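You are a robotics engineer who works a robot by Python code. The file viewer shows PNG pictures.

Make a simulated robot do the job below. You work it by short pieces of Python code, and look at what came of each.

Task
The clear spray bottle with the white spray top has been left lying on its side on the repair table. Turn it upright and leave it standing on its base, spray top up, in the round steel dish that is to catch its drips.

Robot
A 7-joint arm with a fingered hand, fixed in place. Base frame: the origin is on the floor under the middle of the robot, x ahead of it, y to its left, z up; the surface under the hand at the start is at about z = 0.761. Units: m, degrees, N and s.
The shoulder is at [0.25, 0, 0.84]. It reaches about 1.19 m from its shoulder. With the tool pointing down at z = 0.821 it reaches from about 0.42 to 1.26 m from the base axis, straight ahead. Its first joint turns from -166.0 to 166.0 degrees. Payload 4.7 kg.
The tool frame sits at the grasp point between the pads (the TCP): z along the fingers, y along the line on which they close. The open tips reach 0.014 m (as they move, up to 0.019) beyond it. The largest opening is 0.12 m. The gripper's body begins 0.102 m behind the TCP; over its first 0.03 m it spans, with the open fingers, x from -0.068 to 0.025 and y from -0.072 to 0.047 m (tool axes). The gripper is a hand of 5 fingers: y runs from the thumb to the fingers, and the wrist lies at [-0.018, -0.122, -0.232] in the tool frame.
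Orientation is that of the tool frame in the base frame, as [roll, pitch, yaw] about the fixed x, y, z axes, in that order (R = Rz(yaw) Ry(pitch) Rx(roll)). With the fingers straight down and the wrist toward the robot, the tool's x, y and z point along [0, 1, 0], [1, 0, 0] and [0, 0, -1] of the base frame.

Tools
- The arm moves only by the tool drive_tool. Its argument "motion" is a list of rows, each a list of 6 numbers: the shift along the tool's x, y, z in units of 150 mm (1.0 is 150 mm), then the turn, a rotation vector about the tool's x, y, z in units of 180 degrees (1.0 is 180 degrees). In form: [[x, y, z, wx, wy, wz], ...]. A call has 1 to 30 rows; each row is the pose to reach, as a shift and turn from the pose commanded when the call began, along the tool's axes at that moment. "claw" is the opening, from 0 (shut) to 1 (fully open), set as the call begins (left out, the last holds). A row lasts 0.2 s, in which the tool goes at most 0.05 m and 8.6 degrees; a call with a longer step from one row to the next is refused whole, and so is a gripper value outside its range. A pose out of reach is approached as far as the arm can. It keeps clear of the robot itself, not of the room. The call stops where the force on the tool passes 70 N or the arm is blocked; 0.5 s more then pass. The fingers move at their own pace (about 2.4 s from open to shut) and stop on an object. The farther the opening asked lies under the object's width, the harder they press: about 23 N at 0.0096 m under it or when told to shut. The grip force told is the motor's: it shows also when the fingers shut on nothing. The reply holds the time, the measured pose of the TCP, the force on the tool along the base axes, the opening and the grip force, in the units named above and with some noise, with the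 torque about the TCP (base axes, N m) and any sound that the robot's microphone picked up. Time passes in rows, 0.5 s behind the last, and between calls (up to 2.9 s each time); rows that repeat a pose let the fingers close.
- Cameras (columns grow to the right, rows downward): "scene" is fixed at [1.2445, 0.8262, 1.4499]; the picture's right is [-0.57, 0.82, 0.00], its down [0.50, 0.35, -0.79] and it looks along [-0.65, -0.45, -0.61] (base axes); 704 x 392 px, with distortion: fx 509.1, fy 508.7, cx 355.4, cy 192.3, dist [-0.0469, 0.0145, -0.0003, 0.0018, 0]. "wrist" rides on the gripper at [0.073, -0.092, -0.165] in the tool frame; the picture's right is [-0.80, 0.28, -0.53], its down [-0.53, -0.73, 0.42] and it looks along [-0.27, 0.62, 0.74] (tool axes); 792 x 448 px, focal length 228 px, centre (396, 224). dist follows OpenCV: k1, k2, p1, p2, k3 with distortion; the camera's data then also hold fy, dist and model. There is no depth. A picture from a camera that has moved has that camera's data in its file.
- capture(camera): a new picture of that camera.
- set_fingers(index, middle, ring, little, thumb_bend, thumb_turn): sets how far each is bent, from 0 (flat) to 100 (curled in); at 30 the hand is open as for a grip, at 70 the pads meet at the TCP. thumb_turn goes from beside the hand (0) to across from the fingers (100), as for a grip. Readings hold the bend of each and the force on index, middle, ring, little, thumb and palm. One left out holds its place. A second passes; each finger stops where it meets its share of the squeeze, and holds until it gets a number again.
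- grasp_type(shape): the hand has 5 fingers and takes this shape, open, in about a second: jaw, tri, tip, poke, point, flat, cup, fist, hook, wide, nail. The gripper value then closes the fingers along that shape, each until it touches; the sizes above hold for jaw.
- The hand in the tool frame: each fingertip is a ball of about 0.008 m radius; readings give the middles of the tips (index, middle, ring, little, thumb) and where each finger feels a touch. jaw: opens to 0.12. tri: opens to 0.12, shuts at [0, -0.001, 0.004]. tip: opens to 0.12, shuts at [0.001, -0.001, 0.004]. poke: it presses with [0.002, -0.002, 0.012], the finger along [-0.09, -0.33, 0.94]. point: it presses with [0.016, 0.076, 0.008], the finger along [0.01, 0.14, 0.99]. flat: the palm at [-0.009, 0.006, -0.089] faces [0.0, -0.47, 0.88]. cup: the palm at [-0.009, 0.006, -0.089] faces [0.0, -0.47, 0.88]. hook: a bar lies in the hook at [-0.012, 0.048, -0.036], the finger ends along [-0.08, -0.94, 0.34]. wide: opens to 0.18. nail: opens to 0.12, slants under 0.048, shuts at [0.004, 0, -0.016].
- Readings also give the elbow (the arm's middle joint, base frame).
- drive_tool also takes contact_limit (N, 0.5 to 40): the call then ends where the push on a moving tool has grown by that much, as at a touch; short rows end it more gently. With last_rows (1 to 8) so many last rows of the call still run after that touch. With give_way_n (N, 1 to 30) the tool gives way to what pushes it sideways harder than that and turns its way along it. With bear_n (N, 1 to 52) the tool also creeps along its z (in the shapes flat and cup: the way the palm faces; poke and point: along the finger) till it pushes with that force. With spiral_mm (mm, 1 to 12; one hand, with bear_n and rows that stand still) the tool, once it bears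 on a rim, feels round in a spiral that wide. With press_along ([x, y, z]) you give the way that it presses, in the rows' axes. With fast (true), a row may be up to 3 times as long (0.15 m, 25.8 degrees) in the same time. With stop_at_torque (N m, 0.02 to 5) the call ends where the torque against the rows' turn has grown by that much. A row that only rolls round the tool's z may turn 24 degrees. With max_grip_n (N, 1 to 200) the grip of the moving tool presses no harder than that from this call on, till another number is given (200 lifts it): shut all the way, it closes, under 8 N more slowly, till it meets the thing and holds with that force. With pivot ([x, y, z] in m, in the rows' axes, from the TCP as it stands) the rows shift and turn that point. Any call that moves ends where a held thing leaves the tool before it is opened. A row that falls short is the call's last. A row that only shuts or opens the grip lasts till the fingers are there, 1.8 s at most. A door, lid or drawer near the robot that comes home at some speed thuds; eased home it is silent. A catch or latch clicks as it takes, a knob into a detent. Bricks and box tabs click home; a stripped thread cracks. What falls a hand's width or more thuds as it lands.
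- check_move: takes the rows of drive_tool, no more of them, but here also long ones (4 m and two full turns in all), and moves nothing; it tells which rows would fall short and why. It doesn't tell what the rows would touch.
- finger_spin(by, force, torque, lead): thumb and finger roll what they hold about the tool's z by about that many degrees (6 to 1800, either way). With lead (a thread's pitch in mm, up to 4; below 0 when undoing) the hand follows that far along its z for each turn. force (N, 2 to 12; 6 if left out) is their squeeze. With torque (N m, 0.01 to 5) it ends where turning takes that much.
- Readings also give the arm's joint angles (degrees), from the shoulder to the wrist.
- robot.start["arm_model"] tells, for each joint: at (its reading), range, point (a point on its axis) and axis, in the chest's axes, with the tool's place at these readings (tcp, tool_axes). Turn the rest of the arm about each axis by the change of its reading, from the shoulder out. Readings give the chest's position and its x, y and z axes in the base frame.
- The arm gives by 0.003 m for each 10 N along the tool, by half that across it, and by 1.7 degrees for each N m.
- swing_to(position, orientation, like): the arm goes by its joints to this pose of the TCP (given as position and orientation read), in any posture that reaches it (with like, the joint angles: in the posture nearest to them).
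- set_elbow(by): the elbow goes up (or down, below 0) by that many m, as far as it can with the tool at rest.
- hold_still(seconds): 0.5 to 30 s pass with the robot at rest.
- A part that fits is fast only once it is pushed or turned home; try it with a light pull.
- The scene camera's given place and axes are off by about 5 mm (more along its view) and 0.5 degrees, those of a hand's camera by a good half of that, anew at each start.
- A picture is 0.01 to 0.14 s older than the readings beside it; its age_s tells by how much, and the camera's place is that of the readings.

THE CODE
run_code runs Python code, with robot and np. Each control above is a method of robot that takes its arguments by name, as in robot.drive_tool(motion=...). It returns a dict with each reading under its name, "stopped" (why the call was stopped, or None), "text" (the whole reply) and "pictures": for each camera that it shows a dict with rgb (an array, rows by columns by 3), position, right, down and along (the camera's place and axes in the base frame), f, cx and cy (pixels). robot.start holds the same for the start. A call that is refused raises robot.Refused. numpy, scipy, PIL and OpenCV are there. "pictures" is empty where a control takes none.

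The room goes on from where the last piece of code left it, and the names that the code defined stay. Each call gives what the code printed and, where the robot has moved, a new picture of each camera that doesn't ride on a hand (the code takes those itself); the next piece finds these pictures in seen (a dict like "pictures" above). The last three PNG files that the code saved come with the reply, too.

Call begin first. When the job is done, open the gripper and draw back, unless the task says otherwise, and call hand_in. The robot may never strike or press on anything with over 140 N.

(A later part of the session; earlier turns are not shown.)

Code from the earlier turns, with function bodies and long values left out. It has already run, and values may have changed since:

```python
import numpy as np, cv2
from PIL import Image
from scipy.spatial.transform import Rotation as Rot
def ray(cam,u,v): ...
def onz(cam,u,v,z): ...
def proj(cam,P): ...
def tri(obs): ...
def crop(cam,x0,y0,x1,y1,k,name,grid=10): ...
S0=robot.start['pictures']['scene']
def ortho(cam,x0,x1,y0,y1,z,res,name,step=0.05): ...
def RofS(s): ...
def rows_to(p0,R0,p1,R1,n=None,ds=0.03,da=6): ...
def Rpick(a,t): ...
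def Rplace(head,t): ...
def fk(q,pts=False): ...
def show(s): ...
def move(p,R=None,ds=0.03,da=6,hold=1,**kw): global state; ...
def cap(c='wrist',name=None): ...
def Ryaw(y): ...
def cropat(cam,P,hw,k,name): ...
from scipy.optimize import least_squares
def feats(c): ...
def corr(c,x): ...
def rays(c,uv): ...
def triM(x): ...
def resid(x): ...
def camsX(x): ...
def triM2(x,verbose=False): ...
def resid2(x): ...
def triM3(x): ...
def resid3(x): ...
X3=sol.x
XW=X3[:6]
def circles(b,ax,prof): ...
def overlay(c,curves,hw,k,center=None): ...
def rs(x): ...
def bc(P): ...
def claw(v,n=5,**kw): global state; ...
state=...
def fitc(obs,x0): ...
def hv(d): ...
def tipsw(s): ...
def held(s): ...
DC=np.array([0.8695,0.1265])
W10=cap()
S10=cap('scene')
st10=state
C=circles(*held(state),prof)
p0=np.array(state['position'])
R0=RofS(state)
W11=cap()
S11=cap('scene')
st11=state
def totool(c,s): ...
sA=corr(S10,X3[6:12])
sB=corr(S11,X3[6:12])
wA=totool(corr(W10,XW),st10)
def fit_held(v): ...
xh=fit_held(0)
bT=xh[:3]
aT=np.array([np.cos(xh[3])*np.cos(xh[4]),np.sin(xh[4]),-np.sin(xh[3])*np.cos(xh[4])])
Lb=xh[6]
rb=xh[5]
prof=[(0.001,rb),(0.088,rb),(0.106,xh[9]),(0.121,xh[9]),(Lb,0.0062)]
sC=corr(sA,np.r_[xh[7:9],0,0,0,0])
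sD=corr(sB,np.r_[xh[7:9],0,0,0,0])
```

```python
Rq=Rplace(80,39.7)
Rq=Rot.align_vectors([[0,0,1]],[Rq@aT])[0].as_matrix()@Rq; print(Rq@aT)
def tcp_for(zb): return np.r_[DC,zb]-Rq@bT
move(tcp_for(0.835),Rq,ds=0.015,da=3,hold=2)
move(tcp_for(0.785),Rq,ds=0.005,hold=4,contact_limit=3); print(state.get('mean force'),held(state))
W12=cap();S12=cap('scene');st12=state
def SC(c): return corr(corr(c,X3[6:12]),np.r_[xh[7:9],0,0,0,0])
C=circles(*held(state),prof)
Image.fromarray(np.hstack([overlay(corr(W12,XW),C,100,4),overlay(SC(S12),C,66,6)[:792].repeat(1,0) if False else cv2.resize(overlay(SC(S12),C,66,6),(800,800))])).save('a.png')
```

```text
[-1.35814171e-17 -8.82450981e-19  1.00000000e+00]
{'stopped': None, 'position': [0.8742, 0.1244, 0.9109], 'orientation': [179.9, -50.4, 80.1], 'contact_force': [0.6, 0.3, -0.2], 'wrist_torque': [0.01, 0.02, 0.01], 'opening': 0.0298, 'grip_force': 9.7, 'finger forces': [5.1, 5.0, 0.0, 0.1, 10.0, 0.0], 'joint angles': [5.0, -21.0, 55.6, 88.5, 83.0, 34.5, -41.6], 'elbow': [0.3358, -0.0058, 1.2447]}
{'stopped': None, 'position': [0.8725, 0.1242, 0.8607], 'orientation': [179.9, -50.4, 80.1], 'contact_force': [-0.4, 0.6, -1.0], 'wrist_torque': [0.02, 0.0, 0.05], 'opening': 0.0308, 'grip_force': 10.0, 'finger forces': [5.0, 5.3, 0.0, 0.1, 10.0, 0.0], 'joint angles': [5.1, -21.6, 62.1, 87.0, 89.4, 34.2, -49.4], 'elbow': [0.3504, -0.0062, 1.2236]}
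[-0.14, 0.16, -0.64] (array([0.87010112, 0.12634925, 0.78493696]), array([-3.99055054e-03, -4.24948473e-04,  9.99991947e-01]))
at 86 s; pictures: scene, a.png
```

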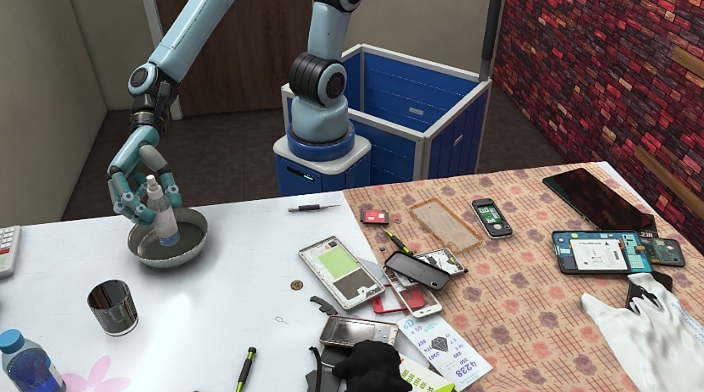

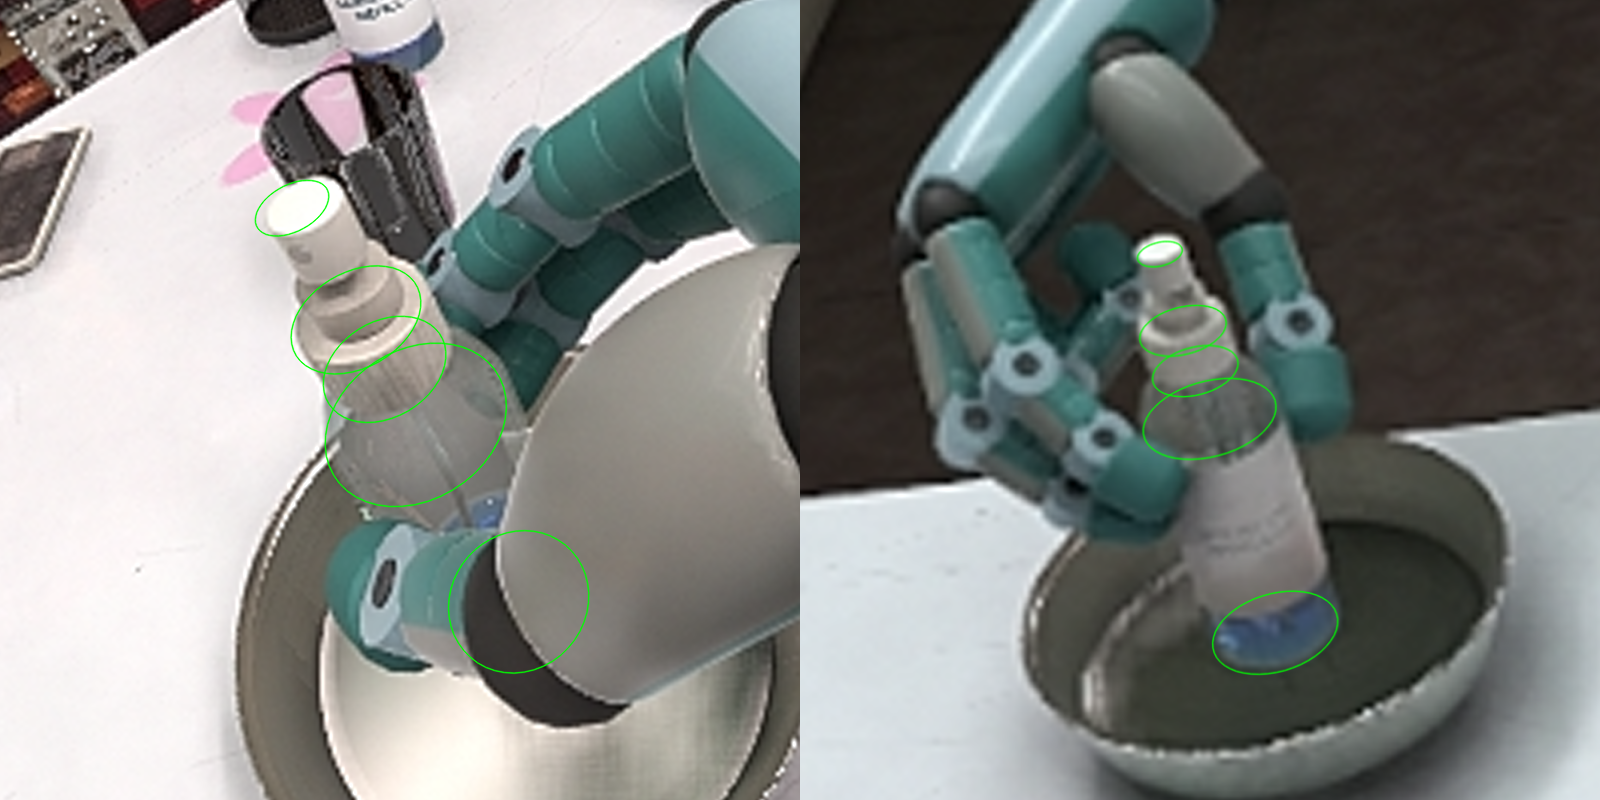

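```python
Rq=Rplace(80,40.2)
move(tcp_for(0.757),Rq,ds=0.0012,hold=0,contact_limit=2.0); print(state['text'],held(state))
state=robot.hold_still(seconds=1); print(state['contact_force'],state.get('mean force'),state['wrist_torque'],state['finger forces'])
W13=cap();S13=cap('scene');st13=state
C=circles(*held(state),prof)
Image.fromarray(np.hstack([overlay(corr(W13,XW),C,100,4),cv2.resize(overlay(SC(S13),C,66,6),(800,800))])).save('a.png')
```

```text
{'stopped': "stopped in row 9: the force on the tool changed by as much as was asked; the commanded pose now lies on the row's line, as far along as the tool got", 'position': [0.8715, 0.1242, 0.8533], 'orientation': [-179.7, -50.0, 79.7], 'contact_force': [0.0, 0.9, 0.9], 'wrist_torque': [0.01, -0.01, 0.03], 'opening': 0.0308, 'grip_force': 10.6, 'finger forces': [5.1, 5.2, 0.0, 0.1, 10.3, 0.0], 'joint angles': [5.1, -21.5, 62.6, 87.0, 89.5, 33.9, -49.9], 'elbow': [0.354, -0.0086, 1.2237]}
time_s: 87.8
position: [0.8715, 0.1242, 0.8533]
orientation: [-179.7, -50.0, 79.7]
contact_force: [0.0, 0.9, 0.9]
wrist_torque: [0.01, -0.01, 0.03]
opening: 0.0308
grip_force: 10.6
shape: tri
bend: [61.0, 60.0, 100.0, 100.0, 59.0, 100.0]
finger forces: [5.1, 5.2, 0.0, 0.1, 10.3, 0.0]
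fingertips: [[0.0094, 0.0211, 0.0053], [-0.0102, 0.0225, 0.0041], [-0.0297, -0.0057, -0.0785], [-0.0438, -0.0068, -0.0836], [-0.0004, -0.0261, 0.0044]]
touch: [[0.0099, 0.0162, 0.0026], [-0.0087, 0.0173, 0.0047], -, -, [-0.0006, -0.0201, 0.0018]]
joint angles: [5.1, -21.5, 62.6, 87.0, 89.5, 33.9, -49.9]
elbow: [0.354, -0.0086, 1.2237]
joints allow a turn about the tool's z of: [30.0, -160.0]
chest position: [0.2495, 0.0007, 0.8398]
chest axes: [[1.0, 0.0, -0.0001], [0.0, 1.0, 0.0], [0.0001, 0.0, 1.0]]
stopped in row 9: the force on the tool changed by as much as was asked; the commanded pose now lies on the row's line, as far along as the tool got (array([0.86867816, 0.12589213, 0.77753994]), array([0.0016375 , 0.00566633, 0.99998261]))
[-0.2, 1.1, 0.0] [-0.05, 0.01, 0.52] [0.0, 0.02, 0.0] [5.1, 5.0, 0.1, 0.1, 10.2, 0.1]
at 89 s; pictures: scene, a.png
```

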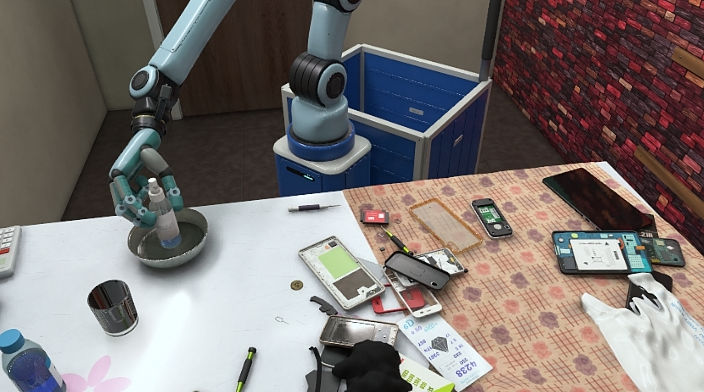

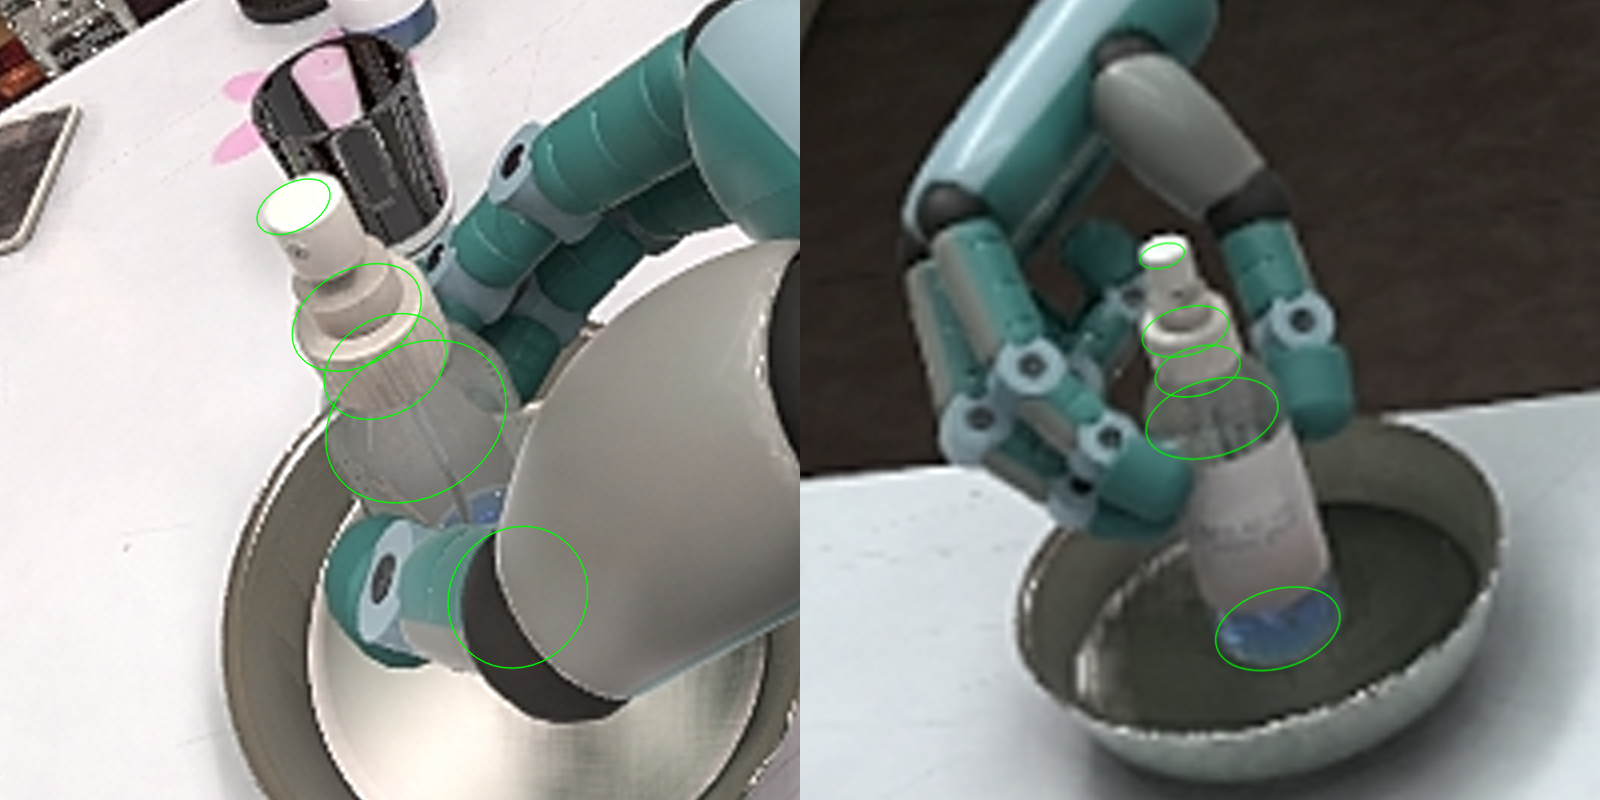

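```python
d=RofS(state).T@np.array([0,0,-0.0005])/0.15
state=robot.drive_tool(motion=[[*map(float,d),0,0,0]]*5); show(state); print(state.get('mean force'))
```

```text
{'stopped': None, 'position': [0.8714, 0.1244, 0.8521], 'orientation': [-179.5, -50.0, 79.6], 'contact_force': [-0.5, -0.9, 0.4], 'wrist_torque': [0.0, 0.01, -0.03], 'opening': 0.0305, 'grip_force': 10.0, 'finger forces': [5.1, 4.8, 0.0, 0.0, 10.1, 0.0], 'joint angles': [5.0, -21.4, 62.5, 86.9, 89.4, 33.9, -49.7], 'elbow': [0.3537, -0.0094, 1.2229]}
[0.05, -0.2, 0.79]
at 90 s; pictures: scene
```

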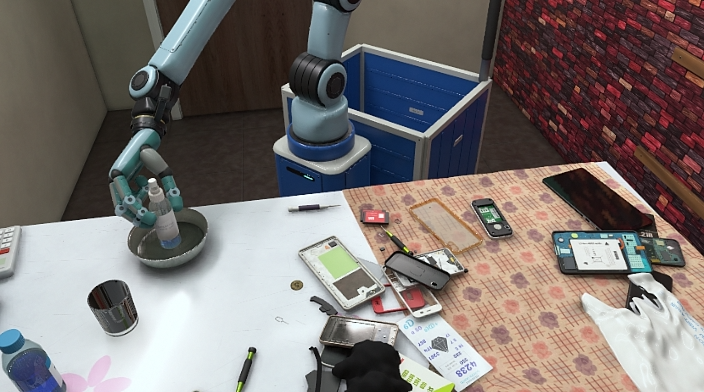

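```python
ims=[]
for v in (0.29,0.34,0.42):
    claw(v,5); print(state['finger forces'],state.get('mean force'))
    ims.append(np.vstack([overlay(corr(cap(),XW),C,84,3),overlay(SC(cap('scene')),C,63,4)]))
Image.fromarray(np.hstack(ims)).save('a.png')
```

```text
0.0357 [60.0, 59.0, 100.0, 100.0, 56.0, 100.0] [[0.0101, 0.0236, 0.0053], [-0.0103, 0.0258, 0.0037], [-0.0297, -0.0057, -0.0785], [-0.0438, -0.0068, -0.0836], [-0.0001, -0.0289, 0.0025]]
[0.0, 0.2, 0.0, 0.0, 0.1, 0.1] [-0.19, -0.03, 0.62]
0.041 [56.0, 57.0, 95.0, 96.0, 56.0, 100.0] [[0.0098, 0.0276, 0.0061], [-0.0102, 0.0284, 0.0048], [-0.0291, -0.0084, -0.0657], [-0.0431, -0.0093, -0.0737], [-0.0001, -0.0289, 0.0025]]
[0.1, 0.0, 0.0, 0.0, 0.0, 0.1] [0.12, -0.02, -0.14]
0.0495 [53.0, 53.0, 95.0, 96.0, 54.0, 100.0] [[0.0113, 0.0334, 0.005], [-0.0098, 0.0336, 0.0043], [-0.0291, -0.0084, -0.0657], [-0.0431, -0.0093, -0.0737], [0.0004, -0.0341, 0.0029]]
[0.0, 0.0, 0.1, 0.1, 0.0, 0.0] [0.14, 0.13, -0.14]
at 95 s; pictures: scene, a.png
```

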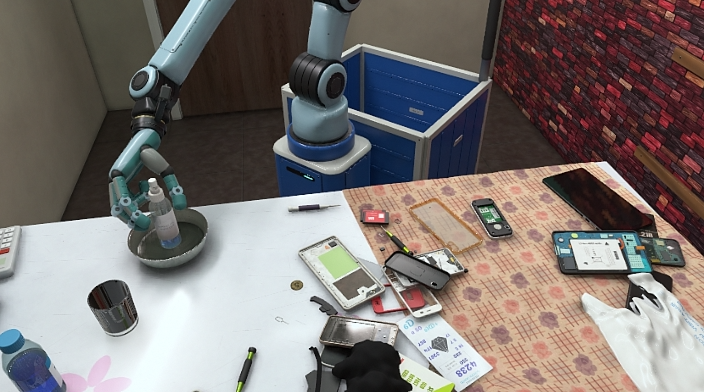

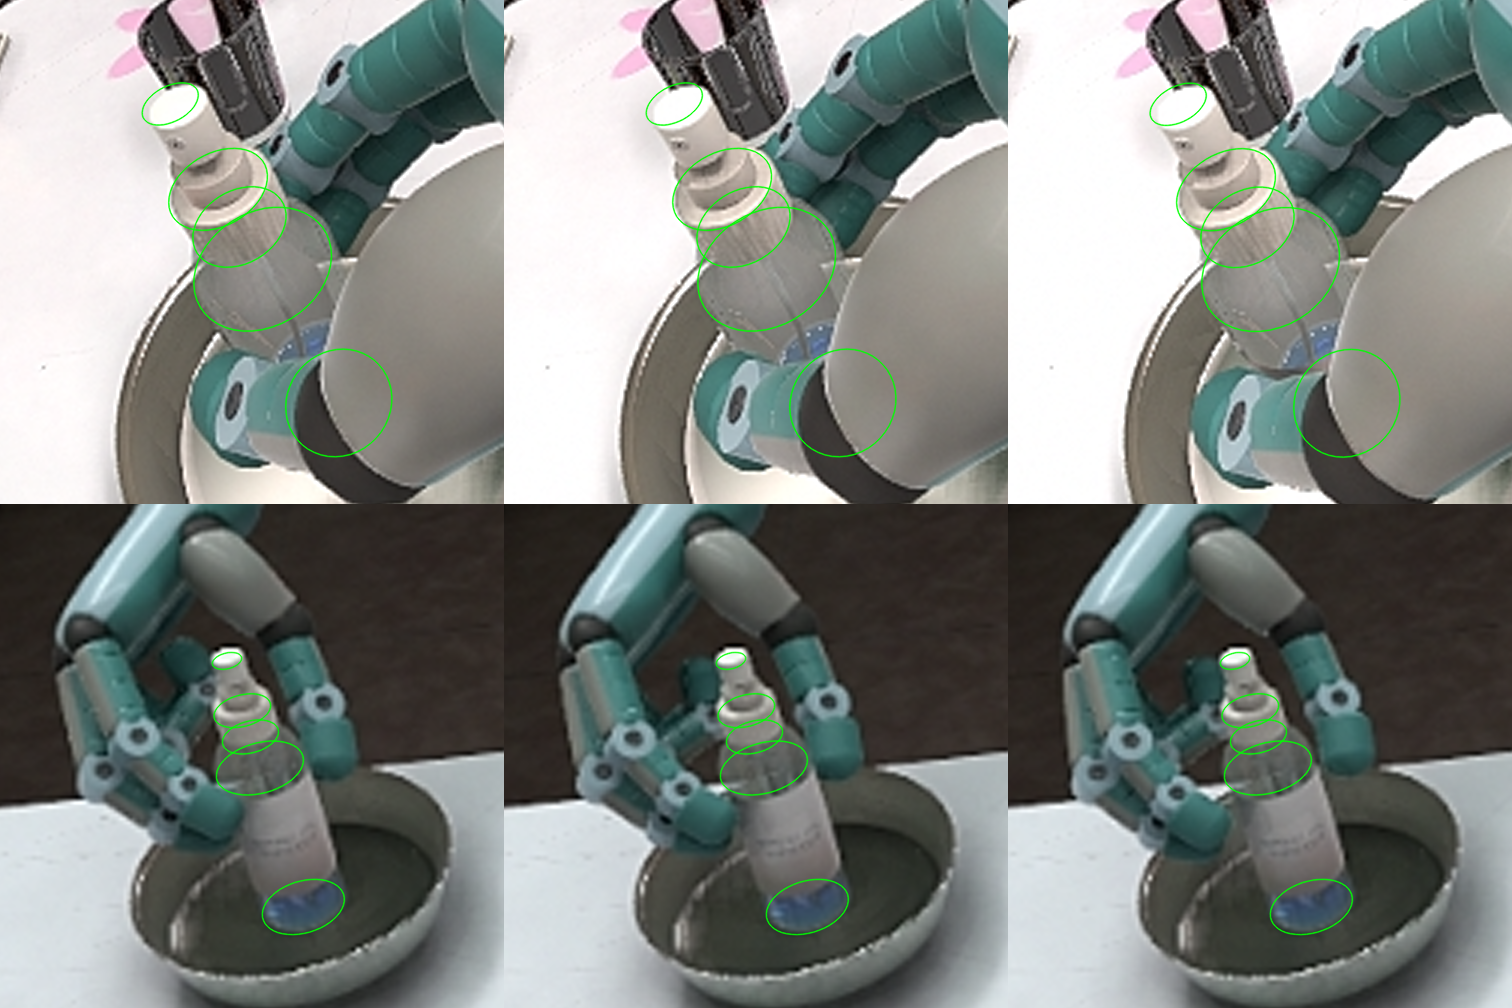

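```python
claw(0.75,7)
p=np.array(state['position']);R=RofS(state)
move(p-0.06*R[:,2],R,ds=0.008,hold=1,contact_limit=4)
move(p-0.14*R[:,2]+[0,0,0.03],R,ds=0.015,hold=2)
claw(1.0,5)
state=robot.hold_still(seconds=3)
W14=cap();S14=cap('scene')
wc=corr(W14,XW)
Cv=circles(np.array([*held(st13)[0][:2],0.778]),[0,0,1.],prof)
Image.fromarray(np.hstack([overlay(wc,Cv,100,4),cv2.resize(overlay(SC(S14),Cv,66,6),(800,800))])).save('a.png')
Image.fromarray(W14['rgb']).save('b.png')
df=np.abs(cv2.GaussianBlur(S14['rgb'],(3,3),0).astype(int)-cv2.GaussianBlur(S0['rgb'],(3,3),0).astype(int)).max(2)
Image.fromarray(np.clip(df*4,0,255).astype(np.uint8)).resize((1408,784)).save('c.png')
```

```text
0.0898 [40.0, 40.0, 95.0, 96.0, 41.0, 99.0] [[0.0113, 0.0536, 0.0045], [-0.0097, 0.0535, 0.0042], [-0.0291, -0.0084, -0.0657], [-0.0431, -0.0093, -0.0737], [0.0002, -0.0547, 0.0028]]
{'stopped': None, 'position': [0.8639, 0.0804, 0.8919], 'orientation': [-179.5, -50.1, 79.7], 'contact_force': [0.9, 0.6, 0.3], 'wrist_torque': [-0.02, -0.02, -0.01], 'opening': 0.0898, 'grip_force': 0.1, 'finger forces': [0.0, 0.0, 0.0, 0.0, 0.0, 0.1], 'joint angles': [10.5, -21.5, 57.5, 88.6, 82.1, 38.6, -44.6], 'elbow': [0.3365, -0.0184, 1.2393]}
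{'stopped': None, 'position': [0.8517, 0.0178, 0.9717], 'orientation': [-179.5, -50.0, 79.5], 'contact_force': [0.6, -0.2, -0.8], 'wrist_torque': [-0.01, -0.05, 0.0], 'opening': 0.0898, 'grip_force': 0.1, 'finger forces': [0.0, 0.0, 0.0, 0.0, 0.0, 0.0], 'joint angles': [18.2, -20.9, 49.1, 88.2, 71.1, 46.9, -35.0], 'elbow': [0.3154, -0.0194, 1.2639]}
0.1156 [30.0, 30.0, 95.0, 96.0, 32.0, 97.0] [[0.0101, 0.0679, 0.0044], [-0.0109, 0.0676, 0.0049], [-0.0291, -0.0084, -0.0657], [-0.0431, -0.0093, -0.0737], [0.0002, -0.0684, 0.002]]
at 111 s; pictures: scene, a.png, b.png, c.png
```

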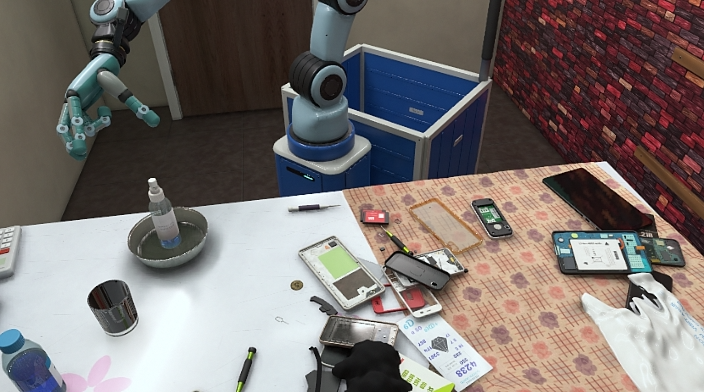

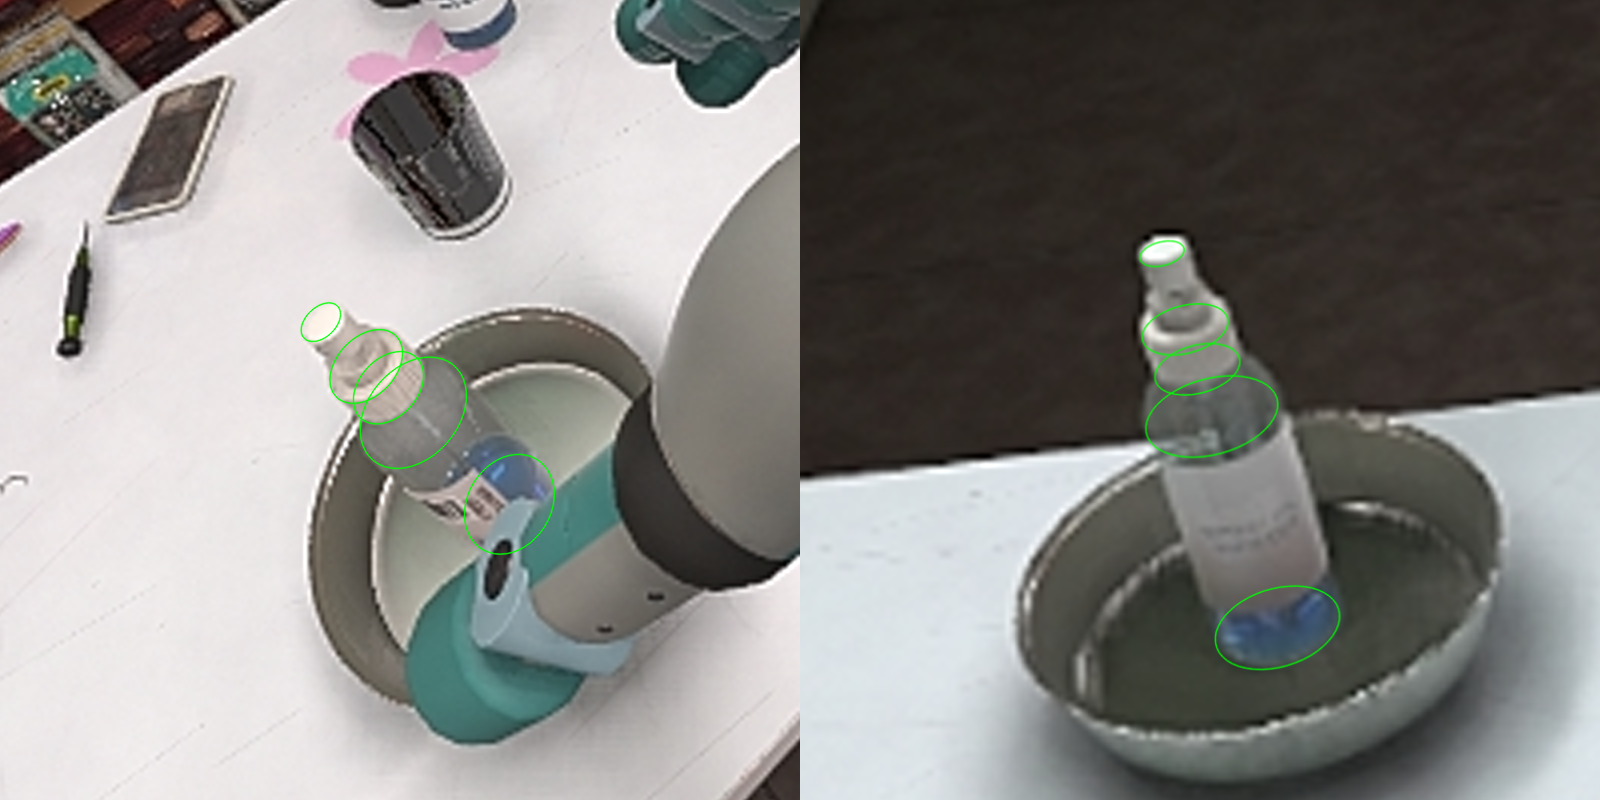

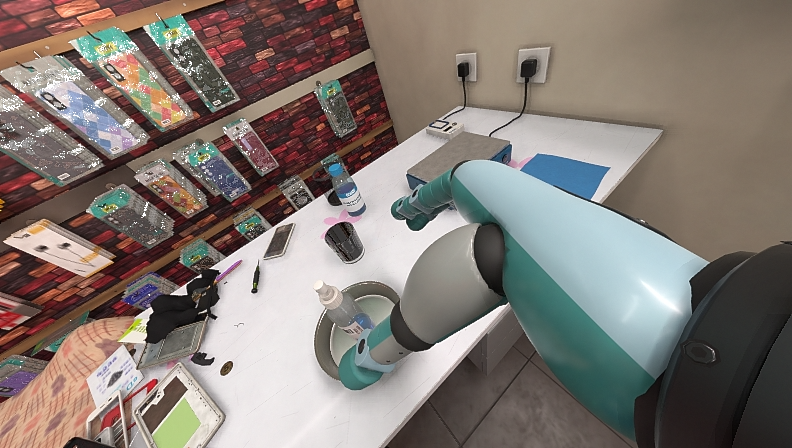

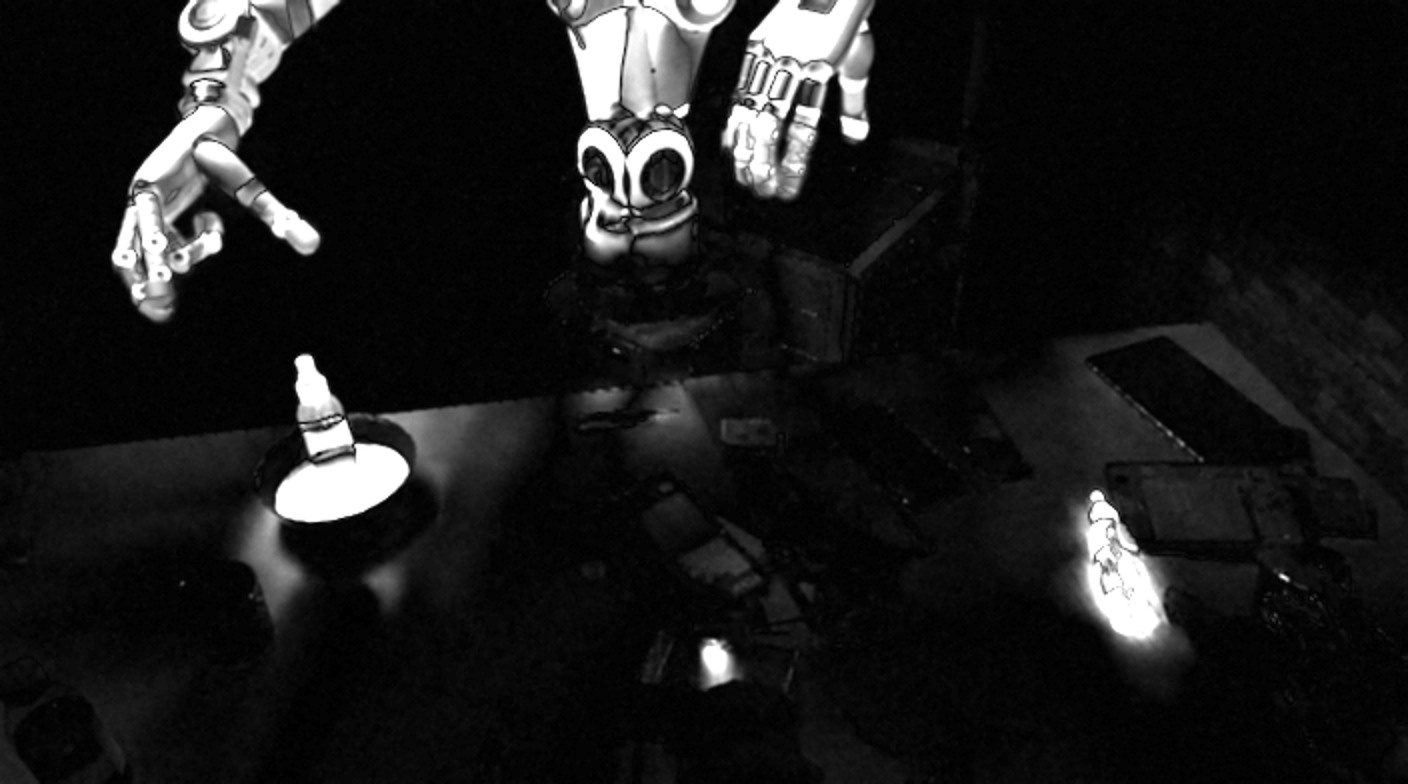

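Request:
hand_in()

```text
Handed in.
```

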